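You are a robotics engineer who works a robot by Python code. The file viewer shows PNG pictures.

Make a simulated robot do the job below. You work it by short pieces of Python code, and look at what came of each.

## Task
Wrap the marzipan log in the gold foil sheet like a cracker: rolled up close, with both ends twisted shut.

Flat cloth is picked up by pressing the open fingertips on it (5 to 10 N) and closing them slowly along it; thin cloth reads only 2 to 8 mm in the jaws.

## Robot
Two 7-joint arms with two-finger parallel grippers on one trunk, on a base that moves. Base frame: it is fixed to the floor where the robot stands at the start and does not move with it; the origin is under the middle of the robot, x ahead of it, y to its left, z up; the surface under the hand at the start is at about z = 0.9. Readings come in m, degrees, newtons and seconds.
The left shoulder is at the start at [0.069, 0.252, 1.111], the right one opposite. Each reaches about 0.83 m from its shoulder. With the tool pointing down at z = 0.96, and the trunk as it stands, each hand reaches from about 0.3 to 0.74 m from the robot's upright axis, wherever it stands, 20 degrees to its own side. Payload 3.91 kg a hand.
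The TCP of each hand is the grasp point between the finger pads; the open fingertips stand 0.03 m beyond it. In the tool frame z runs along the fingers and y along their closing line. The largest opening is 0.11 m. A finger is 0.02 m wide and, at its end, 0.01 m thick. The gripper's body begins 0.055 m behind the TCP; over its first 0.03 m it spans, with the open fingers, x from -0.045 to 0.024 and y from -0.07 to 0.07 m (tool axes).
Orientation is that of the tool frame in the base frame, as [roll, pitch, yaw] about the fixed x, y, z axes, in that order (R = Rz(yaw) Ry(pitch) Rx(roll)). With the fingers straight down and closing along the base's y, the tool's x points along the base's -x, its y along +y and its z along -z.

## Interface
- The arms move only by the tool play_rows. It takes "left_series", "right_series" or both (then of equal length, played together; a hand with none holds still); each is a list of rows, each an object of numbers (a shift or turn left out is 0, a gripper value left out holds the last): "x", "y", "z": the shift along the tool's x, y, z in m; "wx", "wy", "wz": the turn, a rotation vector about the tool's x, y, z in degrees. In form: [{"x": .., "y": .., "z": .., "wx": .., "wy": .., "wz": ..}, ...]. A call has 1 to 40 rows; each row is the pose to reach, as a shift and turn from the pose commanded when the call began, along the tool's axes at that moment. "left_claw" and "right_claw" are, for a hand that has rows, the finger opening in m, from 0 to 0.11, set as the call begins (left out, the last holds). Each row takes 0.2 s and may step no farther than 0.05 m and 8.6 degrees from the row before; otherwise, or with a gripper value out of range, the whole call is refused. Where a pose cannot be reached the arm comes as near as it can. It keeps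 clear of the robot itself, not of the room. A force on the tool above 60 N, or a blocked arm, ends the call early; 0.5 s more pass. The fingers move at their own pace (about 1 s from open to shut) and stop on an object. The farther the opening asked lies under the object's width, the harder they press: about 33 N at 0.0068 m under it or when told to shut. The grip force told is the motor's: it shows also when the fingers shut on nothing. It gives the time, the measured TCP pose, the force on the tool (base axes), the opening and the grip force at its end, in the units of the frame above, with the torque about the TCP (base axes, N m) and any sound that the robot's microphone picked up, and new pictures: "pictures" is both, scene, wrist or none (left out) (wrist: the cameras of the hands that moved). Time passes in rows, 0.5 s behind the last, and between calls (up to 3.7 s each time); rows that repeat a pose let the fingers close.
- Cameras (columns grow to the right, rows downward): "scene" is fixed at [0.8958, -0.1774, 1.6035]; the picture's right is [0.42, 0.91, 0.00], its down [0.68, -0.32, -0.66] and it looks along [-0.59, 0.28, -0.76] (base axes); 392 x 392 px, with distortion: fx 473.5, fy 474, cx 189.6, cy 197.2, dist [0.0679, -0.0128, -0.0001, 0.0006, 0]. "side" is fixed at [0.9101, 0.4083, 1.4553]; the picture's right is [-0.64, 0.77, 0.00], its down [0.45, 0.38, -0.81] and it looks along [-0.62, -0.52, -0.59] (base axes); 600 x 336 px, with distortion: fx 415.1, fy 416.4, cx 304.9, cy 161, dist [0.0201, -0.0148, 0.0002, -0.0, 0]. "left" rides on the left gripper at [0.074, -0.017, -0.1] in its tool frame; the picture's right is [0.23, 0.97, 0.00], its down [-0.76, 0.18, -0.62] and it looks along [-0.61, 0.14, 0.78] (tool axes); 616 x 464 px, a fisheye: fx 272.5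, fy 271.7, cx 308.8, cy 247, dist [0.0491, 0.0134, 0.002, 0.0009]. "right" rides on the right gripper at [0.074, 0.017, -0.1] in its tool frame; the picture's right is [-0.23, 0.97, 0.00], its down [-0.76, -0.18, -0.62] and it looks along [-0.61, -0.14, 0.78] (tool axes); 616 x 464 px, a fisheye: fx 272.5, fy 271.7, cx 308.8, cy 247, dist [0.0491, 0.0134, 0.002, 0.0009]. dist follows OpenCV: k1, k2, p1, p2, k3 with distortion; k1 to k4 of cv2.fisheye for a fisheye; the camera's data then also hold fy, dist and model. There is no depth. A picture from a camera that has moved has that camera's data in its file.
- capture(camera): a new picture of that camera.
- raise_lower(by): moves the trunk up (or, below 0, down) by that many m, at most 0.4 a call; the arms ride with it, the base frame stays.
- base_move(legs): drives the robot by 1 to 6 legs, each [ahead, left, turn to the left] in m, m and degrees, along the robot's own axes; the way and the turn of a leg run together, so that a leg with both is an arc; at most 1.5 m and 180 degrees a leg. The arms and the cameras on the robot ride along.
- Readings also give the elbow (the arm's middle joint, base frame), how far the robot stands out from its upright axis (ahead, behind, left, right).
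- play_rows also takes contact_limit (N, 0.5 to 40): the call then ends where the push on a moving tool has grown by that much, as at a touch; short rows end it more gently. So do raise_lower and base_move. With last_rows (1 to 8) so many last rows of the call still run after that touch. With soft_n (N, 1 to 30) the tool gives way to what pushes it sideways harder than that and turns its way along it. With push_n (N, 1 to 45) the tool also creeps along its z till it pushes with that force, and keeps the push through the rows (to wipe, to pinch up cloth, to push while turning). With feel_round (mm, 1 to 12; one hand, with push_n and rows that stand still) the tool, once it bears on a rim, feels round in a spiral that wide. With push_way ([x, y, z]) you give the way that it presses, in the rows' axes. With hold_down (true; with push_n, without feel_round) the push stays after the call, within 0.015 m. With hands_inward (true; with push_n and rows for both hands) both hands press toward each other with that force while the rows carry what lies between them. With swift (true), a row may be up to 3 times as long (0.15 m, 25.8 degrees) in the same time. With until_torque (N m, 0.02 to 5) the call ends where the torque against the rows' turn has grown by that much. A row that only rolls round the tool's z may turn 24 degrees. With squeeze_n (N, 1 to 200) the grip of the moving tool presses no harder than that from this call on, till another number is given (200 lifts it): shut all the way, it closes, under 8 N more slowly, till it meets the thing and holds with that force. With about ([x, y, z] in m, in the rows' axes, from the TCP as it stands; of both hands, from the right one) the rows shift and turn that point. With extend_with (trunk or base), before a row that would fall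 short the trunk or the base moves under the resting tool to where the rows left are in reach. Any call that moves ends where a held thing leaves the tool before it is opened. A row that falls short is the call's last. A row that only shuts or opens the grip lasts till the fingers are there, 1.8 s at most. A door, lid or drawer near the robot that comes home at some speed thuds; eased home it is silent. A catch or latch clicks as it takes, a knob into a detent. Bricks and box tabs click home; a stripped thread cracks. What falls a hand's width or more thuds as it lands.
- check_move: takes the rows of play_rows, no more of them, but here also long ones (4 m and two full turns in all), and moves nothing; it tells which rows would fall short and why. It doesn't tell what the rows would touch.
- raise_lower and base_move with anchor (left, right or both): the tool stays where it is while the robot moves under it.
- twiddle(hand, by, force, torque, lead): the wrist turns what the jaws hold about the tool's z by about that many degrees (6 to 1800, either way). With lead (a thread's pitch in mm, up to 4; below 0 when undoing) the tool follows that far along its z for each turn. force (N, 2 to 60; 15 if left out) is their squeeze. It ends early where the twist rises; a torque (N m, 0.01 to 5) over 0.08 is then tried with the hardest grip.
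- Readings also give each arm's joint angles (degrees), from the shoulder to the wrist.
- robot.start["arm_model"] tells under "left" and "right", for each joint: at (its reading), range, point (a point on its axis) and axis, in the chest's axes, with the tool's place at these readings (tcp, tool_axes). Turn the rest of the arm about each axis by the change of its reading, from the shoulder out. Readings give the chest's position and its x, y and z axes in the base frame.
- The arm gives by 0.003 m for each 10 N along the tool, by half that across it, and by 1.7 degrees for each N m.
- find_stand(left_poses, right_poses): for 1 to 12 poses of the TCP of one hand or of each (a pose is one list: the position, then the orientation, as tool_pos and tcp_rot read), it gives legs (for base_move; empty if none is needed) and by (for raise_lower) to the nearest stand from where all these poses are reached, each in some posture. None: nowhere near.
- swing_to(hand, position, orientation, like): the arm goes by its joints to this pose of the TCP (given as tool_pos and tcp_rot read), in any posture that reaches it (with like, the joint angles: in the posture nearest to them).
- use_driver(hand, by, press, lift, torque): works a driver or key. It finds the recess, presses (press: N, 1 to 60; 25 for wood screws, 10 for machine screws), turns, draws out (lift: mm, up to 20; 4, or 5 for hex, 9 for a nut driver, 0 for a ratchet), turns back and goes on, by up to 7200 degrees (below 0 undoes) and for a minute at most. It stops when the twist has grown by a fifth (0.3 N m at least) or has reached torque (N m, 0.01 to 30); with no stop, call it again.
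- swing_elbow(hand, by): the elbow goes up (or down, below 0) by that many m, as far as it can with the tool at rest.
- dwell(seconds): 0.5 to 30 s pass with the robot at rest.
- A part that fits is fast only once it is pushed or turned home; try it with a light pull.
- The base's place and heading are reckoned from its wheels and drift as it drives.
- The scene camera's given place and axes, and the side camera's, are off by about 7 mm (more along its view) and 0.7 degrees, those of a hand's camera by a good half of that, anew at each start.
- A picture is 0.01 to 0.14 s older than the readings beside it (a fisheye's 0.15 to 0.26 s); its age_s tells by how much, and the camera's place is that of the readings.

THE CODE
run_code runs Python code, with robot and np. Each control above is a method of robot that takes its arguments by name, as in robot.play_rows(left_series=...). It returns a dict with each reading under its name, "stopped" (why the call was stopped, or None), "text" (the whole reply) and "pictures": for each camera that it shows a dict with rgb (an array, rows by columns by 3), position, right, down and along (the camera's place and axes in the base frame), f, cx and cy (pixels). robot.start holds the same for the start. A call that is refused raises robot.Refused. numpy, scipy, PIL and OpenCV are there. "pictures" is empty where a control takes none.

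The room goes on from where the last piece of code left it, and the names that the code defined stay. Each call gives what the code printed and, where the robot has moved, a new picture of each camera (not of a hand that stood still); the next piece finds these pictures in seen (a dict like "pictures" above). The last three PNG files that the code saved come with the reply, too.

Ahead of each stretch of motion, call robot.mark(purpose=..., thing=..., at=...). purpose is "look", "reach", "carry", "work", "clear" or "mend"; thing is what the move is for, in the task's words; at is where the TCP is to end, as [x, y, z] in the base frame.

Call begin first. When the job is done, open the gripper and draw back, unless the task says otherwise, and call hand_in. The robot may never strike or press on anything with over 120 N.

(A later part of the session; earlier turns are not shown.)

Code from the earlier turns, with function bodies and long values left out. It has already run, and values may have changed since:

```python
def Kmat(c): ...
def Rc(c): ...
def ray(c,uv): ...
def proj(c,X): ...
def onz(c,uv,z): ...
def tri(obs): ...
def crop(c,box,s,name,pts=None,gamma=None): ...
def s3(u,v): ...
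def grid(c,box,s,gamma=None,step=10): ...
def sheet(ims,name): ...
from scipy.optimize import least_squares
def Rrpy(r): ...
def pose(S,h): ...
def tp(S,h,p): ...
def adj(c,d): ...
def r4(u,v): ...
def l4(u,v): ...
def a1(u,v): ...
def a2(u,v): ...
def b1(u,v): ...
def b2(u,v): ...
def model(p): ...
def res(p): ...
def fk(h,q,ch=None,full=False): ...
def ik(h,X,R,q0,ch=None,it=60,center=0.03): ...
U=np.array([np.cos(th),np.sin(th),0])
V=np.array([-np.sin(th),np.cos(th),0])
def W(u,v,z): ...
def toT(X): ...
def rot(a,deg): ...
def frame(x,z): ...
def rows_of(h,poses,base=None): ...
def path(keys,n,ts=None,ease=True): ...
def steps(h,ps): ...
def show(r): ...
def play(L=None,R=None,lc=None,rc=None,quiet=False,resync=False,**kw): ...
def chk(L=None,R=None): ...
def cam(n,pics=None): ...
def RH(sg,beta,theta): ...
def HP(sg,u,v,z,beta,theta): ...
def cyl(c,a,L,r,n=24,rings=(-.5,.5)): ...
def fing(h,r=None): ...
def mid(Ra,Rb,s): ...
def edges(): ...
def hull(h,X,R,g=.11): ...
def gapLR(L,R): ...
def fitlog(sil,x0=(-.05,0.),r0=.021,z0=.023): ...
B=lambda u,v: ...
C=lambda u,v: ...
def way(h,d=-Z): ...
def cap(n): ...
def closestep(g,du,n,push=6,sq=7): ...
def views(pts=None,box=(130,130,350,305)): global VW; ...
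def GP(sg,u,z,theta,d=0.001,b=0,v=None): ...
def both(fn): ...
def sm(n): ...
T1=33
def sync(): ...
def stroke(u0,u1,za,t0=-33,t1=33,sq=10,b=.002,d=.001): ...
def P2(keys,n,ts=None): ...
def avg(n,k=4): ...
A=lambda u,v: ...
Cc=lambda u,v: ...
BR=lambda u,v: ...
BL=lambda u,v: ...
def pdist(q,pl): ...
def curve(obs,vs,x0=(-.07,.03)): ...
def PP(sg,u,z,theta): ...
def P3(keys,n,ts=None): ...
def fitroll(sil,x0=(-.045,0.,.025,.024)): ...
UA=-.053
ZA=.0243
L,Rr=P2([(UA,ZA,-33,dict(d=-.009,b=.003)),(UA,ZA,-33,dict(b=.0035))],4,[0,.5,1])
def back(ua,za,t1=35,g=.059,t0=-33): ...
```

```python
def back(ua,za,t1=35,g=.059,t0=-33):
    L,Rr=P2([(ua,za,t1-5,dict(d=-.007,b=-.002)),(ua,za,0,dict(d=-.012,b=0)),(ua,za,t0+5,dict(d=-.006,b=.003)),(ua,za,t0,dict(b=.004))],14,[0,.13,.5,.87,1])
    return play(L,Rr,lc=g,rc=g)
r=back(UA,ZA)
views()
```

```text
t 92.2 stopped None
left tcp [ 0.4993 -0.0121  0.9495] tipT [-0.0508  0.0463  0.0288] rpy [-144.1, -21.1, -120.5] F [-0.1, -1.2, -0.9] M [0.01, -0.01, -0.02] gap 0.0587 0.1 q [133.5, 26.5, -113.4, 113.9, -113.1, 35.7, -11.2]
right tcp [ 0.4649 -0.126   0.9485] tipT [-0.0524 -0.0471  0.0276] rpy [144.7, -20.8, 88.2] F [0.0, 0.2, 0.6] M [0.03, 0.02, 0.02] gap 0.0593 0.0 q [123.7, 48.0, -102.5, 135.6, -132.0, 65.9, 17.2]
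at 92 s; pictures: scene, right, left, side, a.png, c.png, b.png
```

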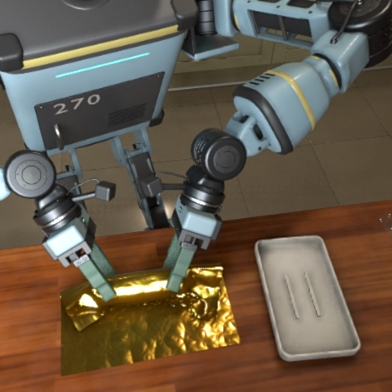

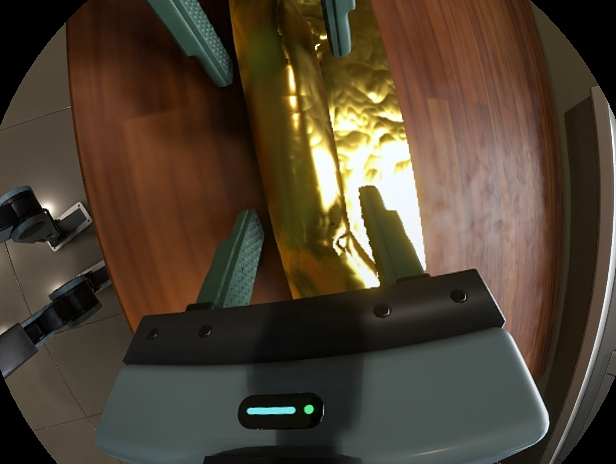

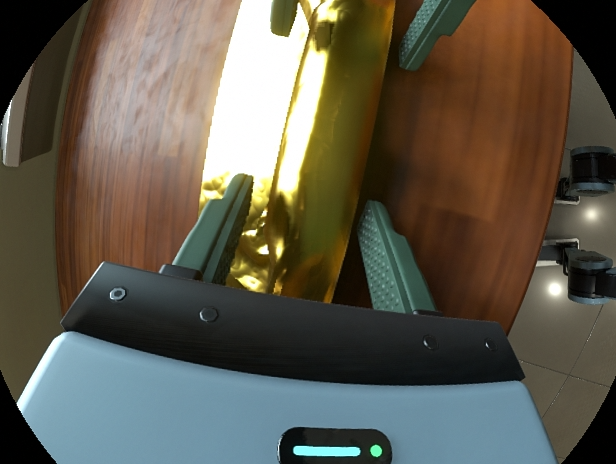

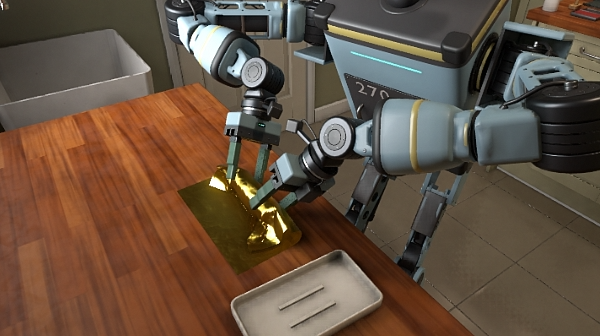

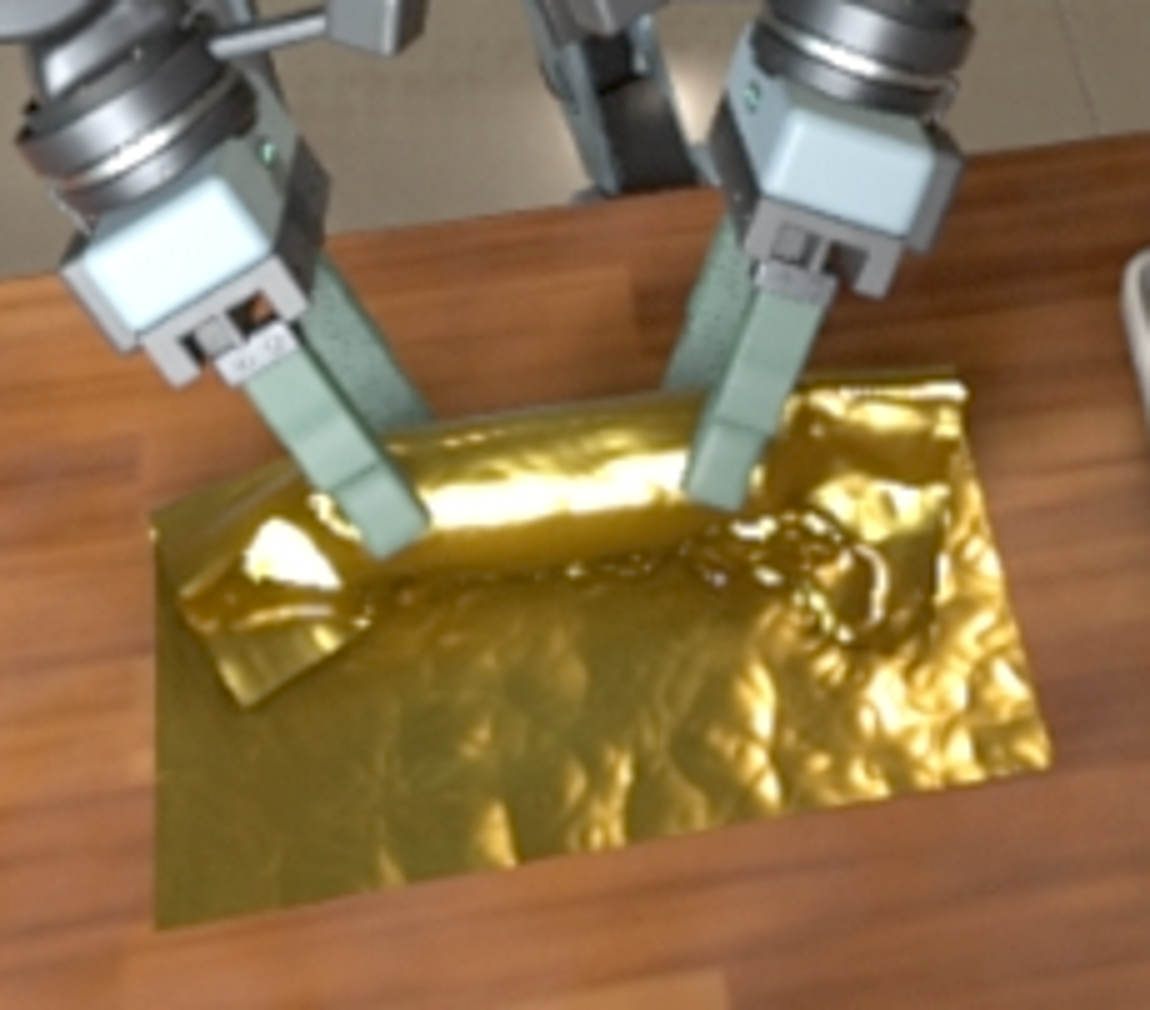

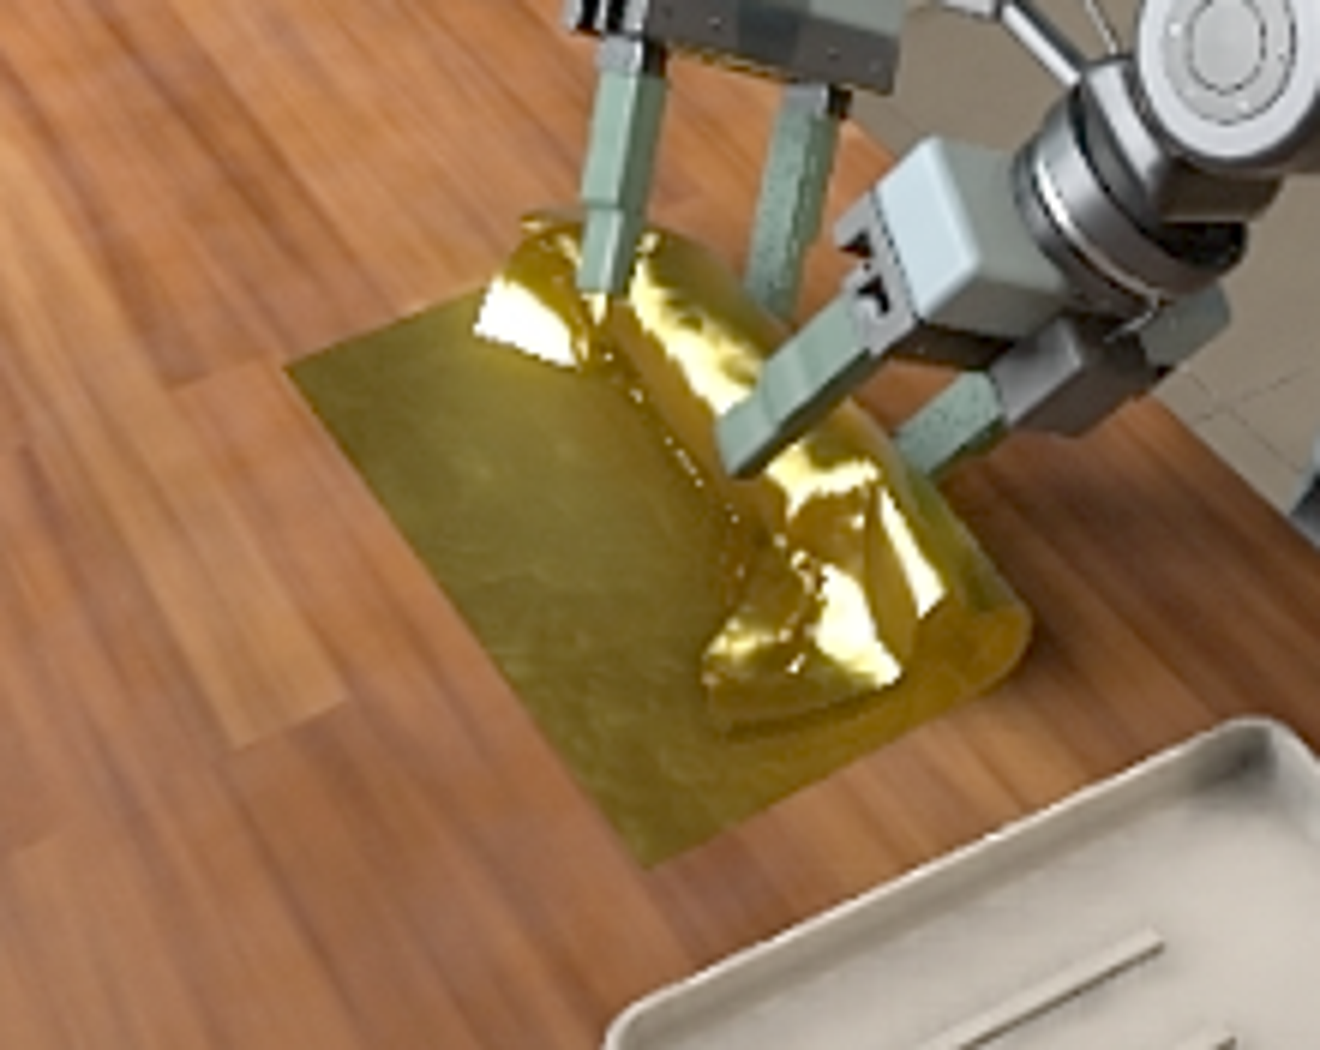

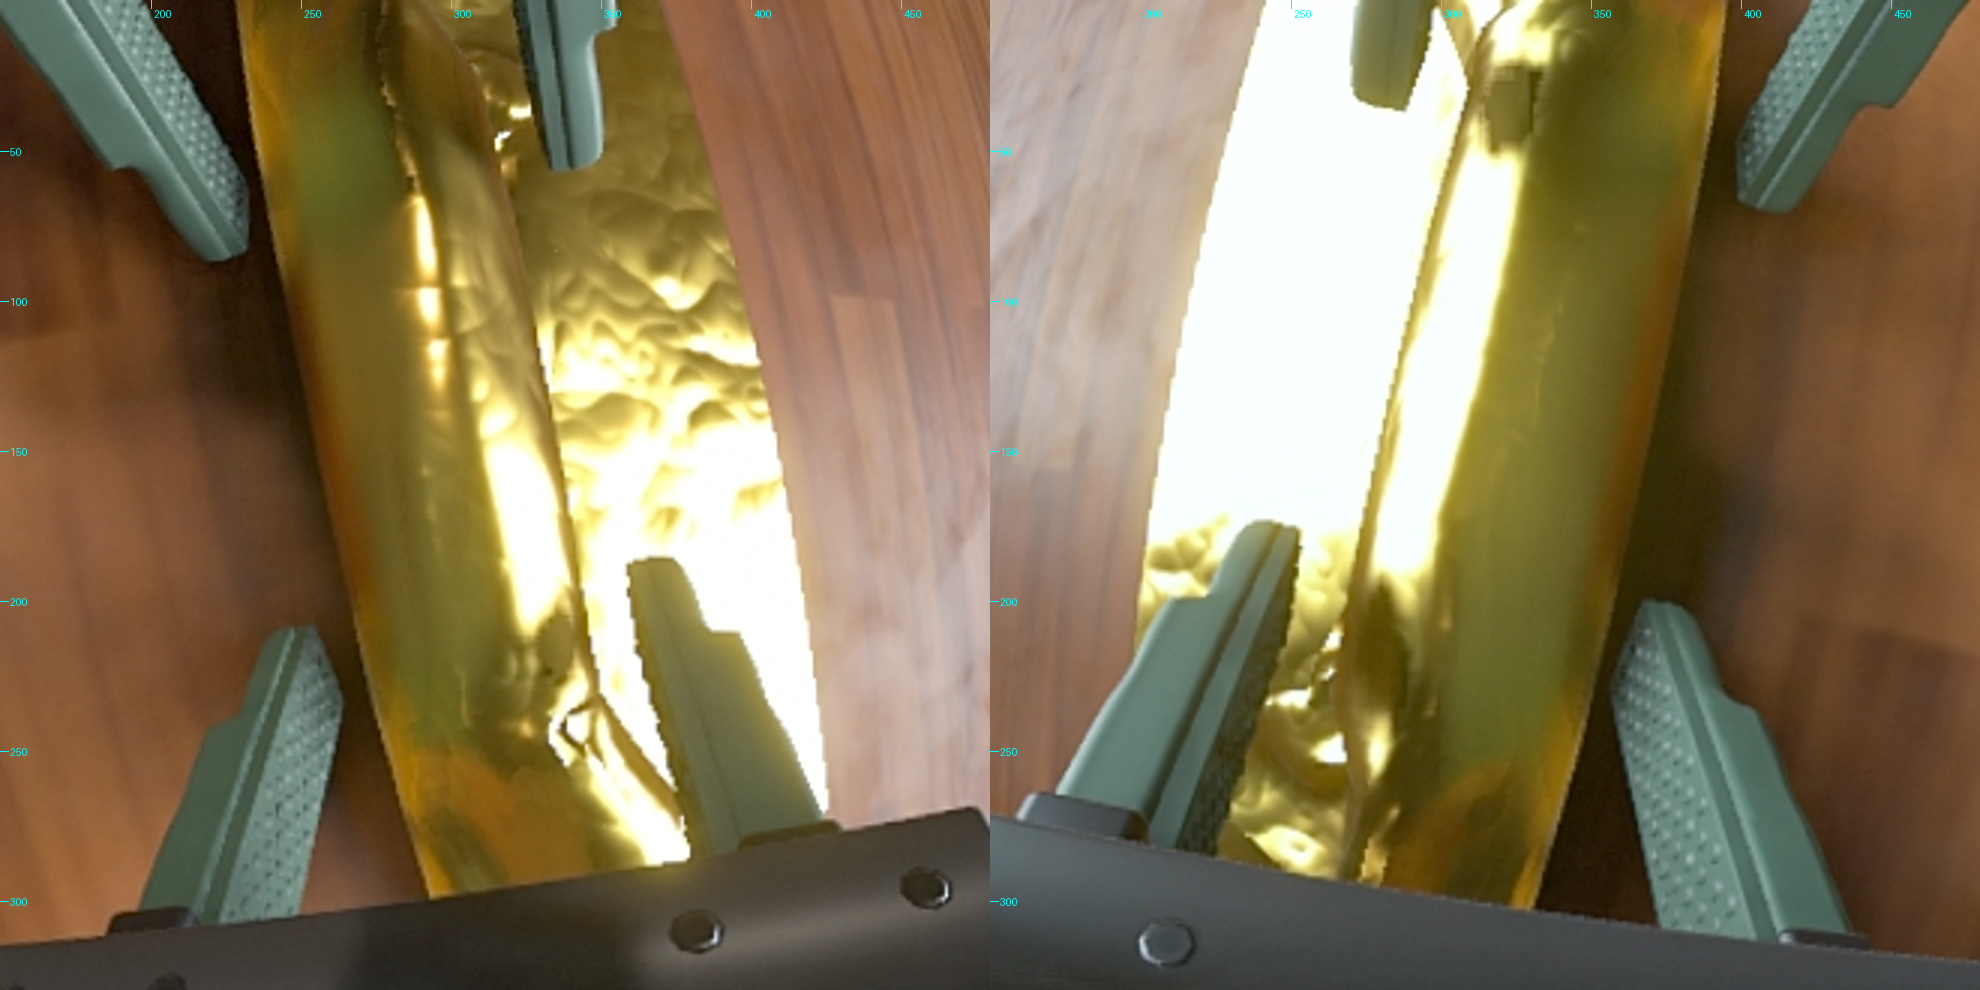

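```python
r=stroke(UA,UA,ZA,t1=35,b=.0015)
r=back(UA,ZA+.0005)
views()
print([toT(onz(VW['side'],Cc(*q),.9)) for q in((283,368),(648,870))])
```

```text
t 95.6 stopped None
left tcp [ 0.5297 -0.021   0.9482] tipT [-0.0495  0.0463  0.028 ] rpy [142.3, -20.4, -91.1] F [-0.7, 0.7, -0.9] M [0.01, 0.03, 0.0] gap 0.0444 8.9 q [119.7, -2.3, -103.8, 40.1, -40.2, 100.7, -55.7]
right tcp [ 0.4948 -0.1341  0.948 ] tipT [-0.0518 -0.0465  0.0279] rpy [-142.0, -20.6, 58.9] F [1.3, -0.7, -1.1] M [-0.06, -0.06, -0.09] gap 0.0445 8.5 q [116.0, 40.7, -92.6, 88.2, -49.4, 78.3, -24.4]
t 98.7 stopped None
left tcp [ 0.5011 -0.0113  0.9495] tipT [-0.0493  0.0476  0.0288] rpy [-144.2, -21.0, -120.7] F [0.2, -0.1, 0.2] M [-0.03, -0.02, -0.02] gap 0.0594 0.0 q [136.7, 25.1, -117.4, 113.6, -112.5, 32.2, -9.5]
right tcp [ 0.464  -0.1259  0.9497] tipT [-0.0533 -0.0473  0.0288] rpy [144.8, -20.7, 88.1] F [0.1, 0.7, 0.1] M [0.02, -0.03, -0.04] gap 0.0586 0.1 q [126.1, 47.5, -105.4, 135.6, -132.2, 64.6, 18.8]
[array([ 0.0663, -0.125 ,  0.002 ]), array([0.058 , 0.1411, 0.002 ])]
at 99 s; pictures: scene, side, a.png, c.png, b.png
```

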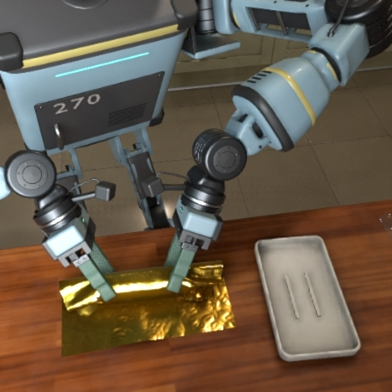

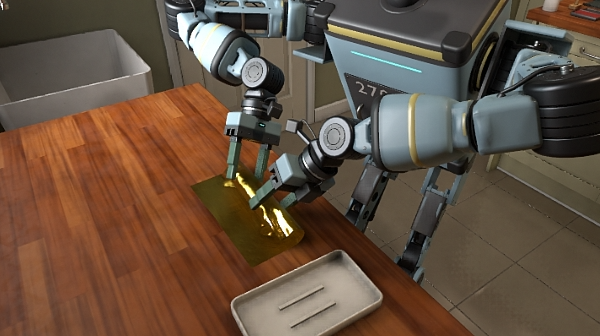

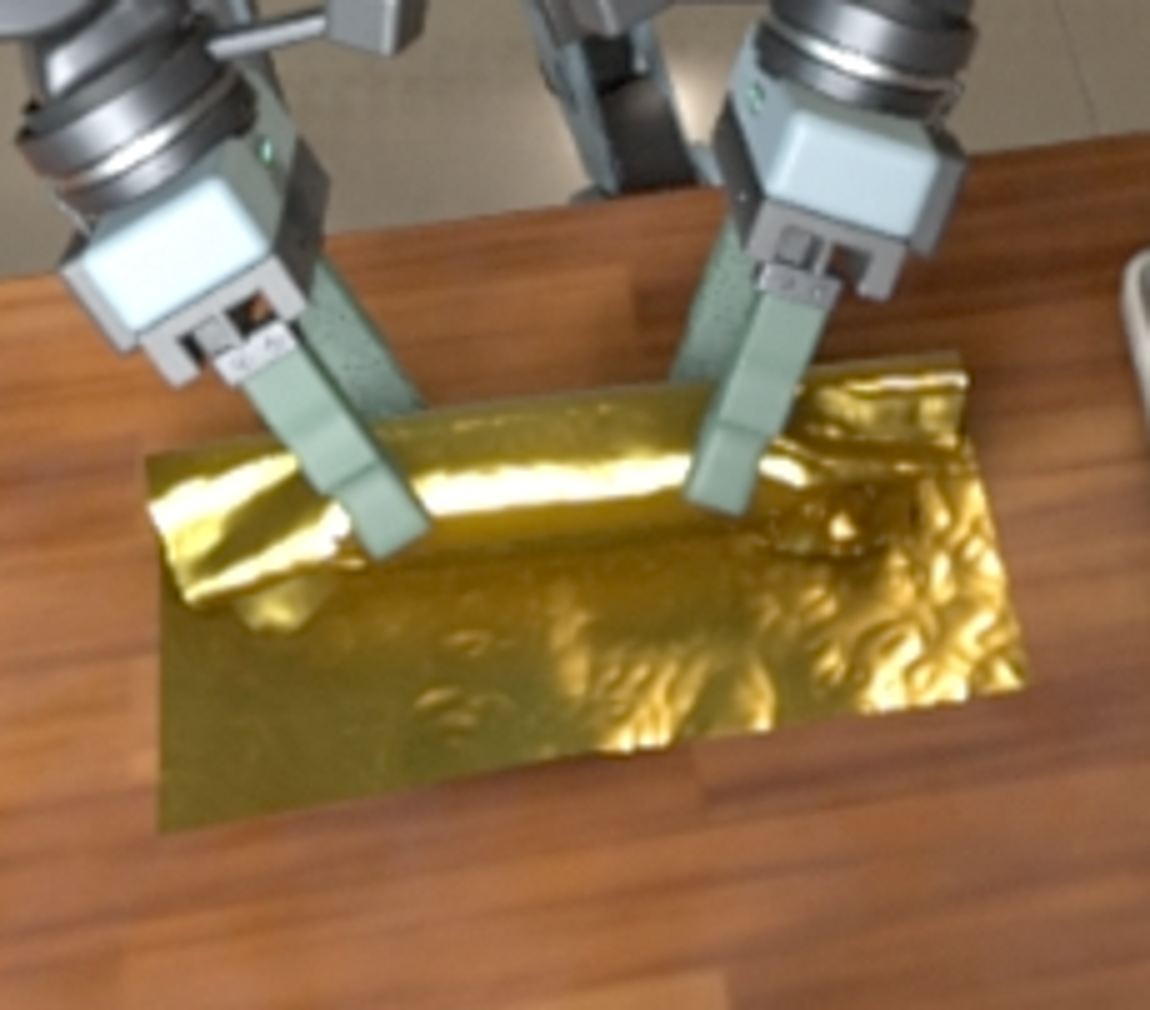

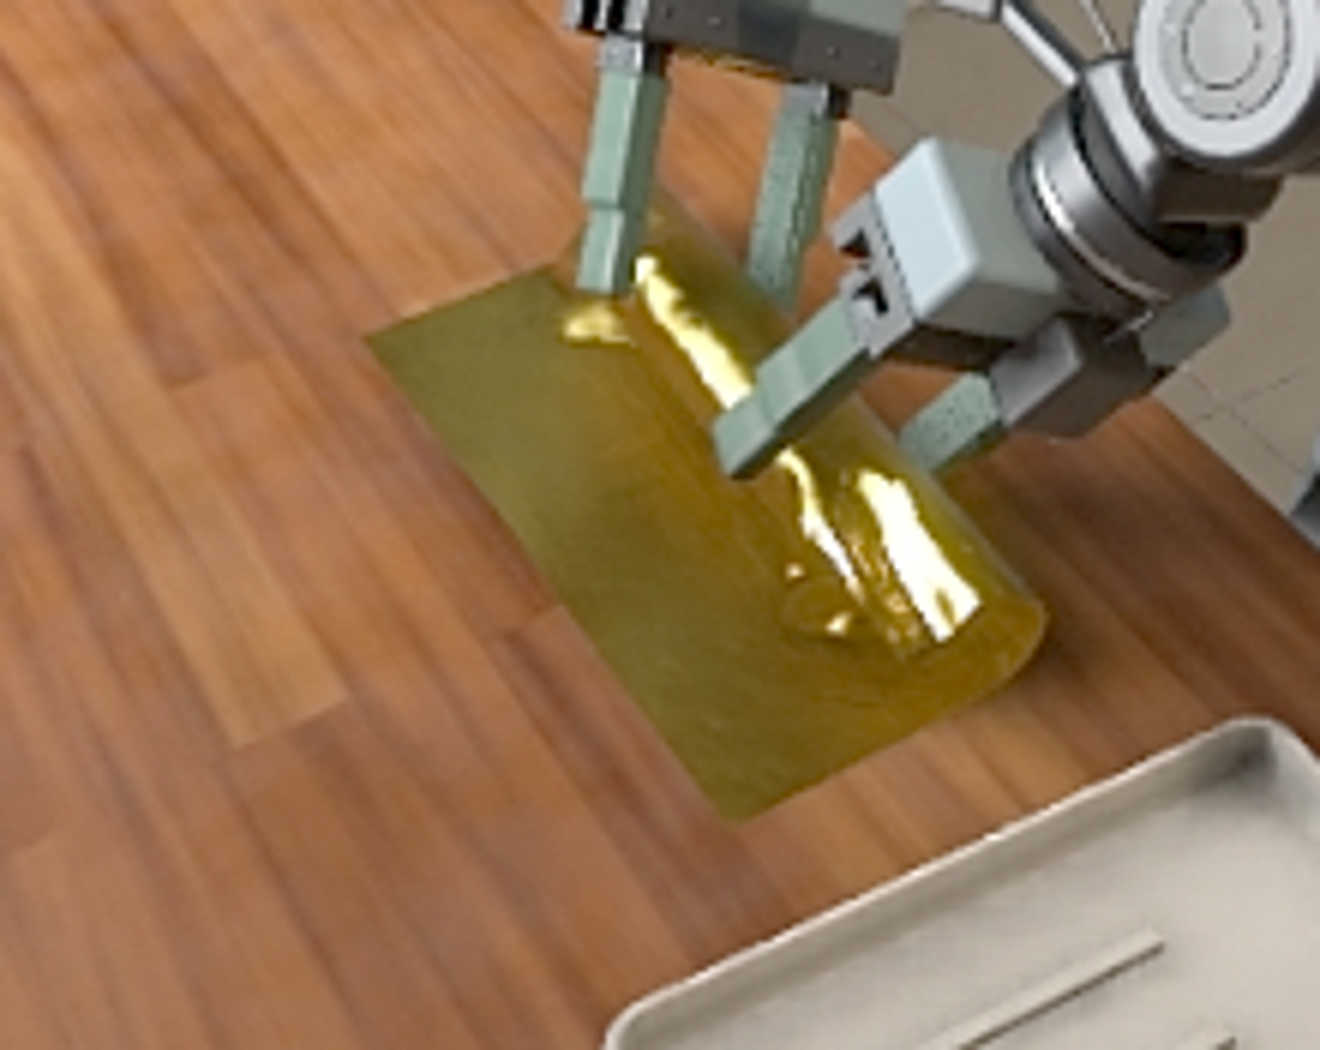

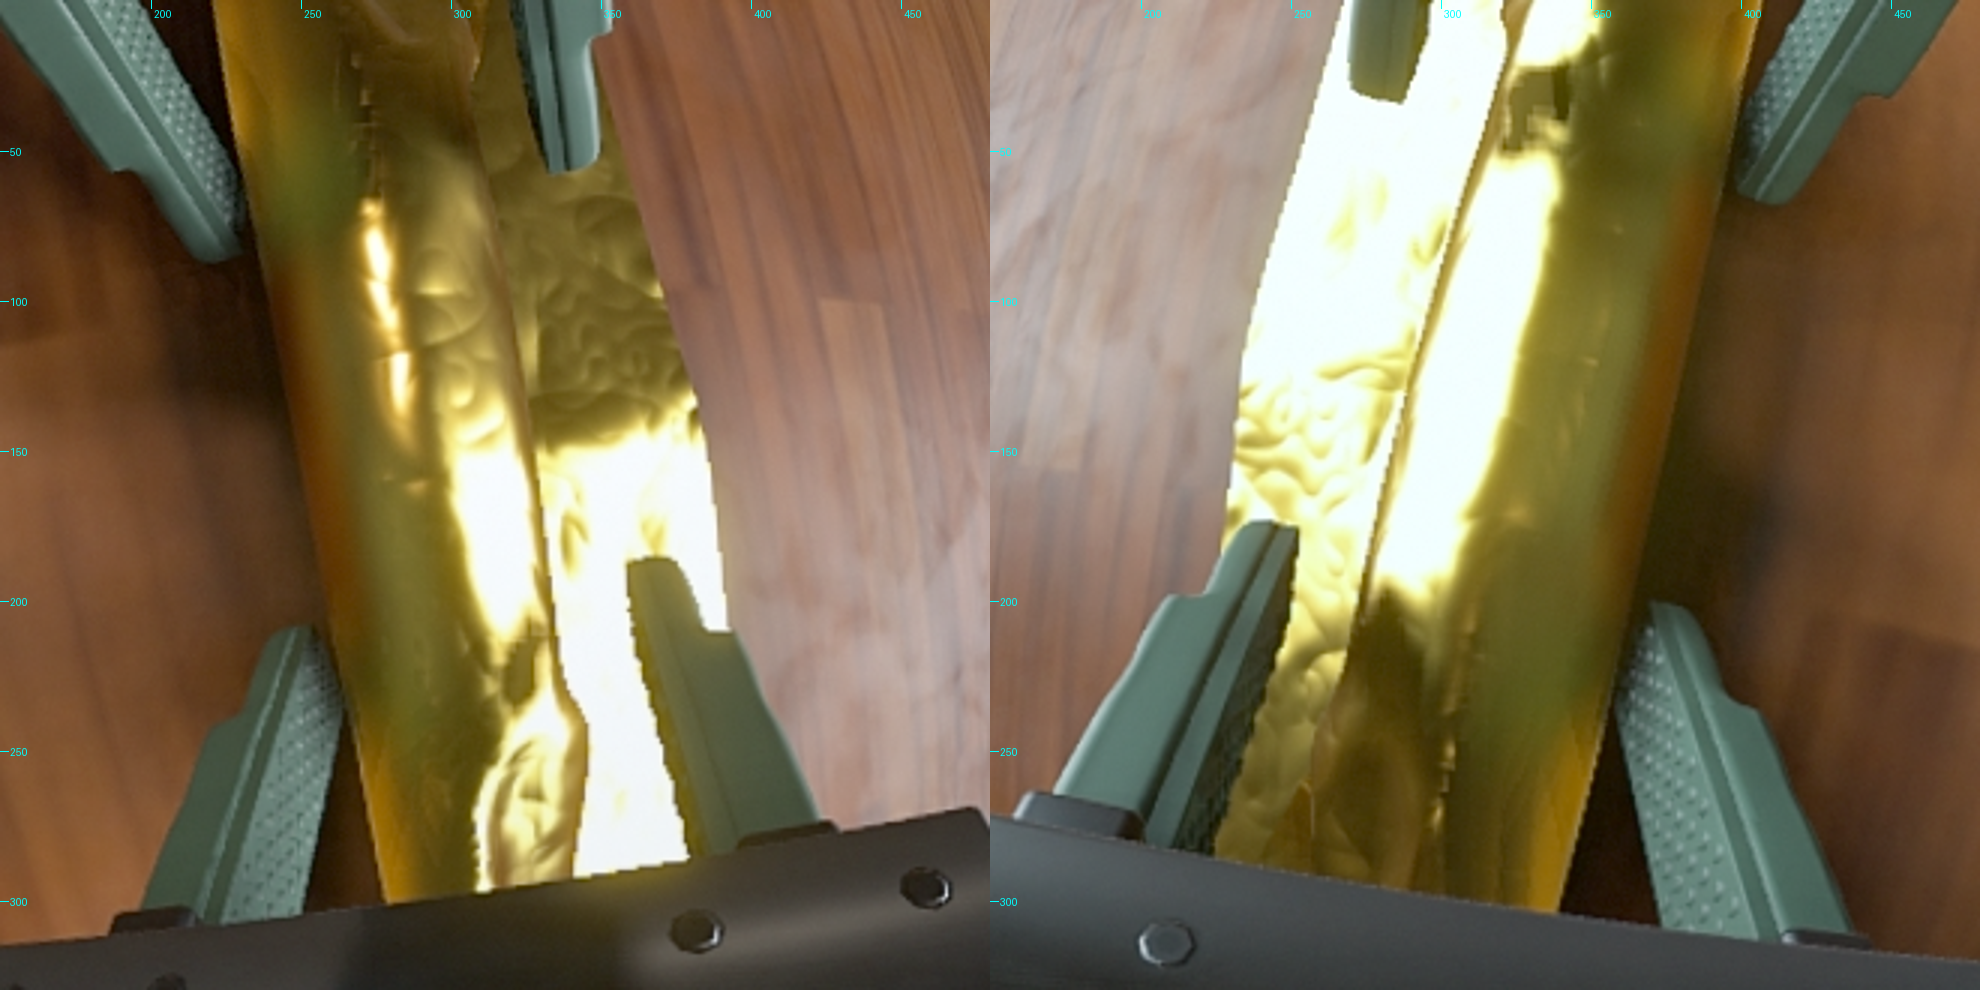

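```python
UA=-.054; ZA=.025
r=stroke(UA,UA,ZA,t1=35,b=.0015)
r=back(UA-.001,ZA+.0003,g=.061)
r=stroke(UA-.001,UA,ZA+.0003,t1=35,b=.0015)
r=back(UA-.001,ZA+.0005,g=.061)
views()
```

```text
t 102.0 stopped None
left tcp [ 0.5286 -0.0204  0.9495] tipT [-0.0508  0.0467  0.0292] rpy [142.5, -20.4, -91.5] F [0.7, 1.6, -0.4] M [0.03, 0.04, -0.09] gap 0.0446 9.4 q [120.3, -2.4, -106.5, 40.6, -37.9, 99.9, -56.7]
right tcp [ 0.4922 -0.1344  0.949 ] tipT [-0.0541 -0.0476  0.0288] rpy [-142.2, -20.4, 58.9] F [-0.1, -1.8, -0.5] M [-0.12, -0.01, -0.03] gap 0.0443 8.4 q [117.1, 40.6, -94.8, 88.6, -48.4, 77.2, -25.0]
t 105.1 stopped None
left tcp [ 0.4977 -0.0126  0.9495] tipT [-0.0523  0.0454  0.0287] rpy [-144.4, -21.0, -120.5] F [-0.1, -0.9, 0.5] M [0.05, -0.03, -0.02] gap 0.0615 0.2 q [139.7, 23.7, -120.7, 114.2, -113.3, 29.7, -6.1]
right tcp [ 0.4629 -0.1253  0.95  ] tipT [-0.0545 -0.047   0.0291] rpy [144.8, -20.8, 88.1] F [-0.3, 0.5, 0.4] M [-0.01, 0.01, -0.01] gap 0.0612 0.3 q [129.3, 46.7, -109.0, 136.0, -132.5, 63.1, 21.2]
t 108.6 stopped None
left tcp [ 0.5273 -0.0199  0.9474] tipT [-0.0521  0.0467  0.0272] rpy [142.4, -20.6, -91.3] F [1.1, 1.1, -1.3] M [0.08, -0.06, 0.05] gap 0.045 9.3 q [120.1, -2.4, -108.0, 40.7, -36.6, 99.0, -57.1]
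right tcp [ 0.4943 -0.134   0.9488] tipT [-0.0524 -0.0466  0.0287] rpy [-141.8, -20.4, 58.8] F [-1.2, -1.3, 1.1] M [-0.03, 0.01, 0.08] gap 0.0445 8.5 q [118.0, 40.2, -97.2, 87.6, -46.7, 76.6, -26.5]
t 112.2 stopped None
left tcp [ 0.497  -0.0109  0.9493] tipT [-0.0534  0.0468  0.0286] rpy [-144.3, -21.0, -120.7] F [-0.6, 0.6, 0.7] M [0.01, -0.02, 0.02] gap 0.0609 0.1 q [141.9, 22.3, -123.8, 114.2, -114.2, 26.8, -3.8]
right tcp [ 0.4635 -0.1258  0.9516] tipT [-0.0538 -0.0472  0.0308] rpy [144.5, -20.9, 88.4] F [0.9, -1.1, -0.1] M [0.0, 0.01, -0.01] gap 0.0615 0.1 q [130.9, 46.3, -111.1, 136.1, -133.3, 61.9, 22.5]
at 112 s; pictures: scene, side, a.png, c.png, b.png
```

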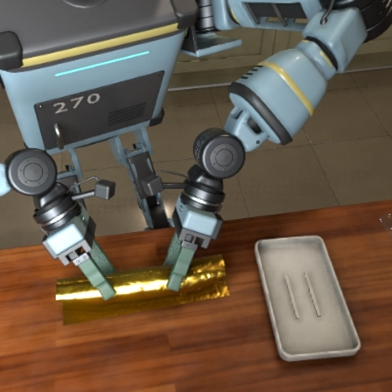

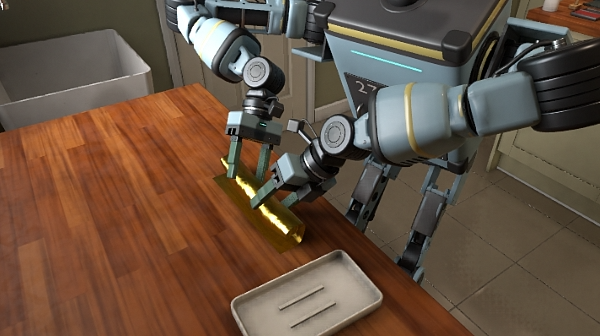

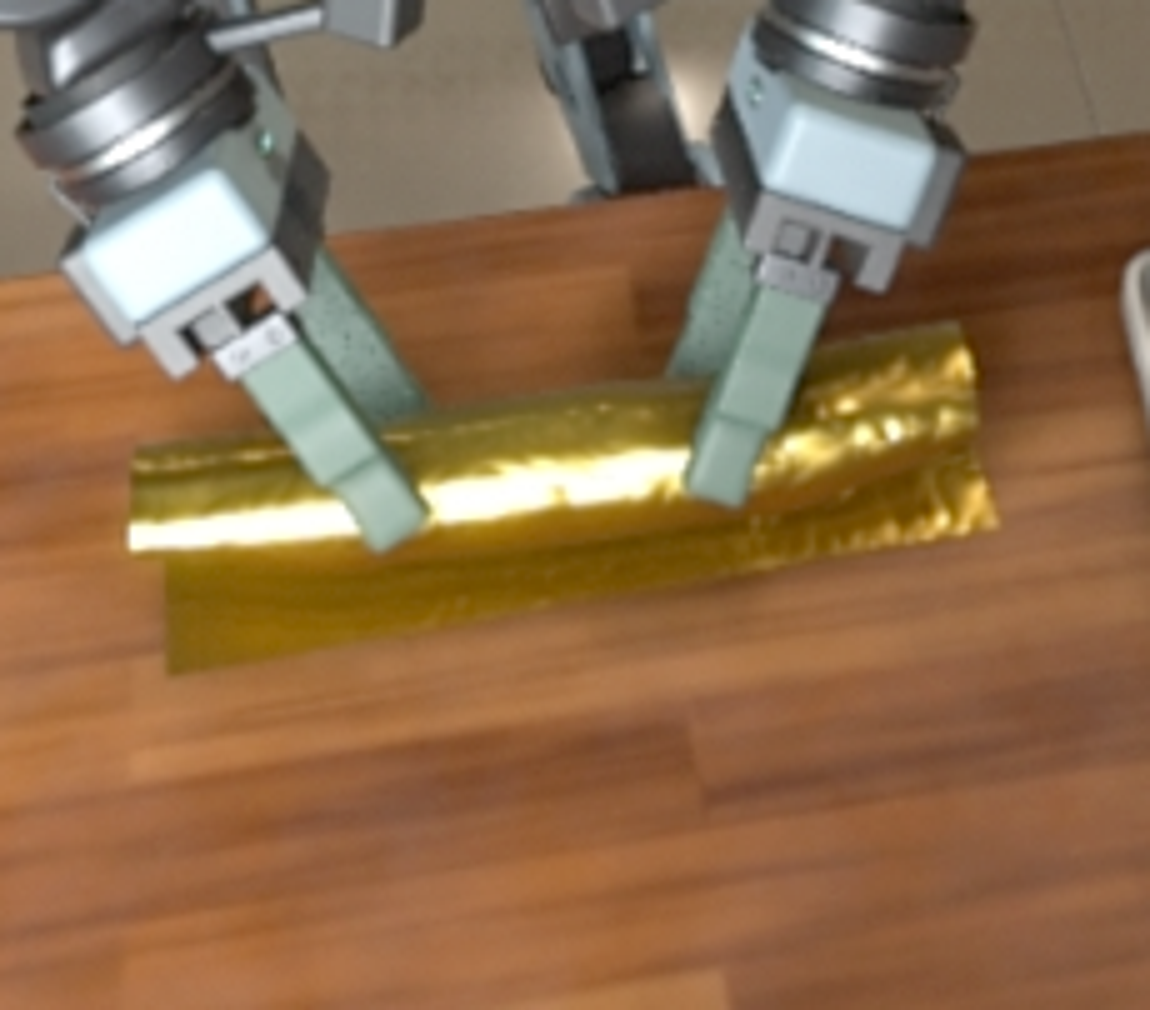

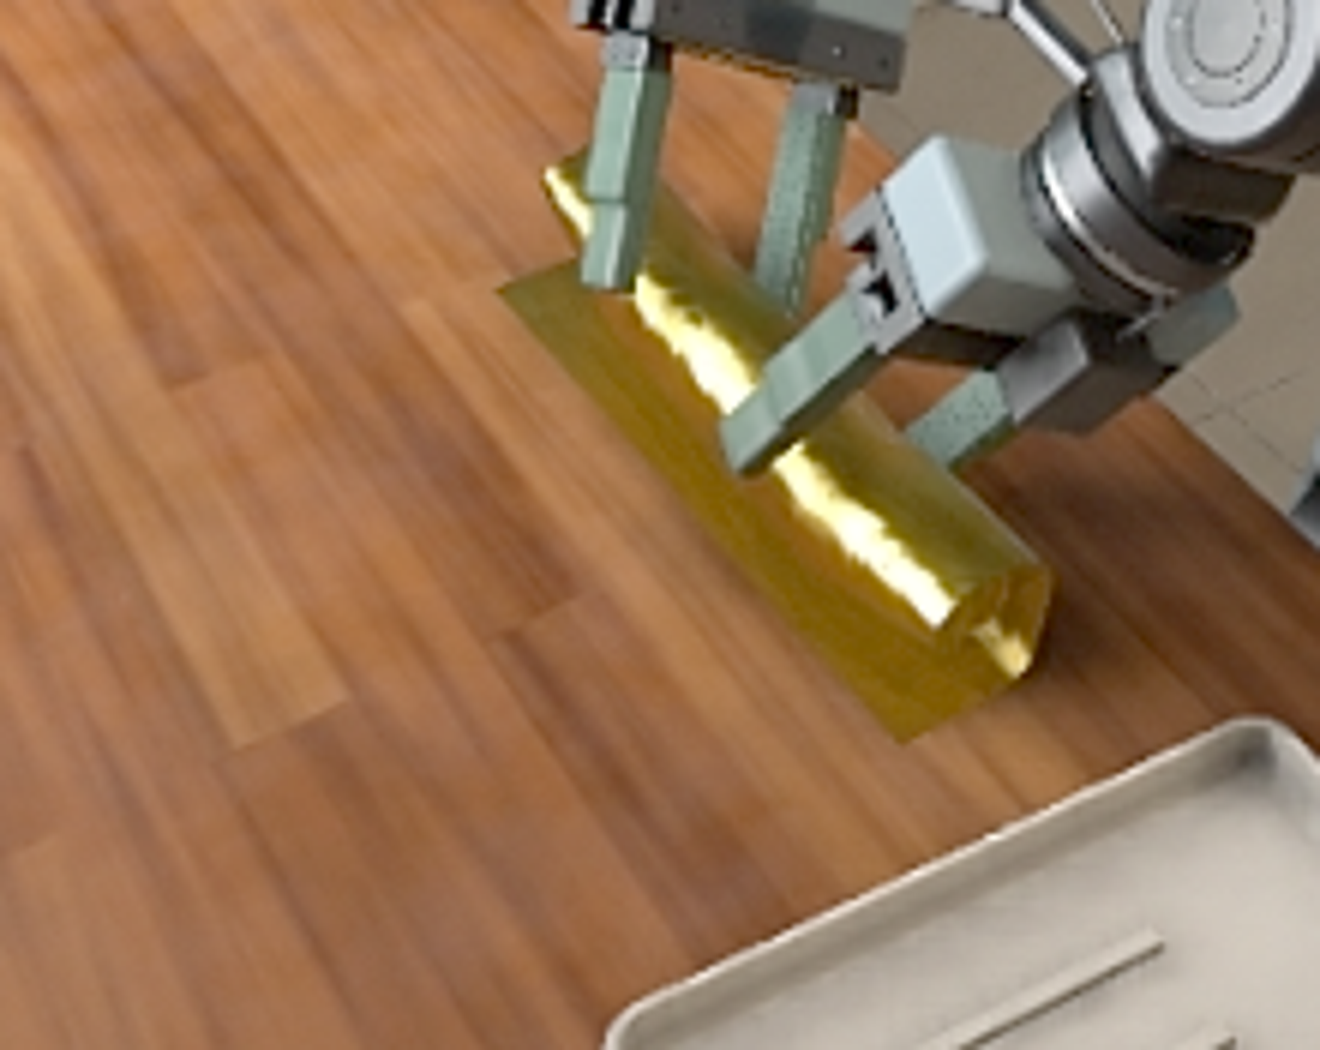

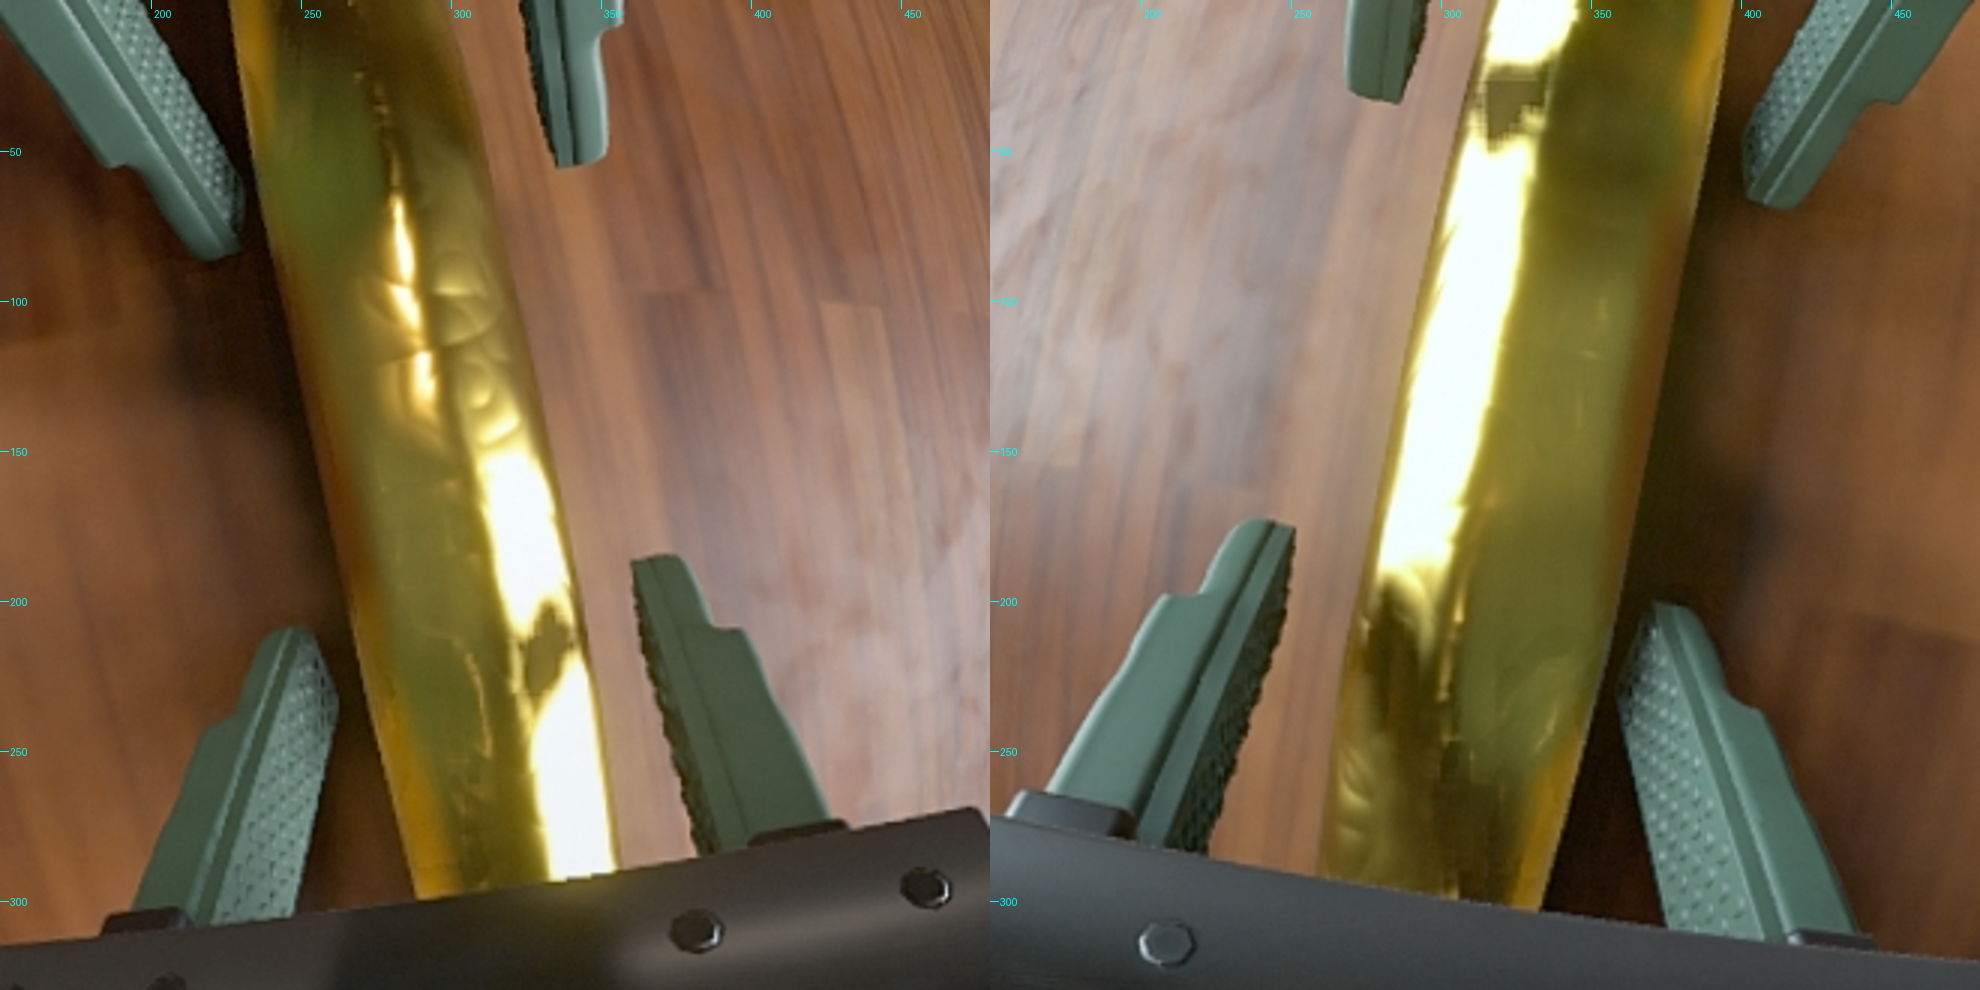

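```python
print([toT(onz(VW['side'],Cc(*q),.9)) for q in((497,291),(902,745))])
print(fitroll([('right',BR(262,210)),('right',BR(360,640)),('right',BR(497,220)),('right',BR(588,640)),('left',BL(1698,190)),('left',BL(1622,580)),('left',BL(1447,200)),('left',BL(1362,590)),('scene',A(450,408)),('scene',A(660,380))]))
UA=-.054; ZA=.0255
r=stroke(UA,UA,ZA,t1=35,b=.0012)
r=back(UA-.0005,ZA,g=.061)
views()
```

```text
[array([-0.013 , -0.1238,  0.002 ]), array([-0.024 ,  0.1418,  0.002 ])]
('u -0.0548 skew -0.5 z 0.0252 r 0.0222', array([-0.4, -1.2,  0.7,  0.7,  0.8,  0.7, -1.3, -0.2,  0.4, -0.3,  0.3]))
t 115.7 stopped None
left tcp [ 0.5296 -0.0195  0.9488] tipT [-0.0499  0.0477  0.0285] rpy [142.7, -20.6, -91.3] F [-1.0, -0.3, -1.4] M [-0.07, 0.04, -0.04] gap 0.0451 9.5 q [121.6, -2.4, -109.9, 41.0, -34.6, 98.7, -57.6]
right tcp [ 0.4928 -0.1332  0.9497] tipT [-0.0538 -0.0462  0.0294] rpy [-142.3, -20.3, 58.7] F [1.7, 1.3, -2.2] M [0.0, -0.03, -0.02] gap 0.0448 8.9 q [121.4, 40.1, -101.3, 88.5, -44.4, 74.5, -27.3]
t 118.9 stopped None
left tcp [ 0.4992 -0.0119  0.951 ] tipT [-0.0509  0.0465  0.0303] rpy [-144.1, -21.0, -120.5] F [-0.2, 0.6, 0.7] M [-0.02, 0.02, -0.01] gap 0.0609 0.0 q [143.5, 21.8, -124.5, 114.1, -113.8, 26.0, -3.1]
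right tcp [ 0.4647 -0.1274  0.9499] tipT [-0.0521 -0.0485  0.0291] rpy [144.5, -20.8, 88.2] F [0.0, -0.4, 0.1] M [0.0, -0.02, -0.02] gap 0.0608 0.1 q [135.1, 45.6, -114.7, 136.2, -132.7, 59.9, 24.3]
at 119 s; pictures: scene, side, a.png, c.png, b.png
```

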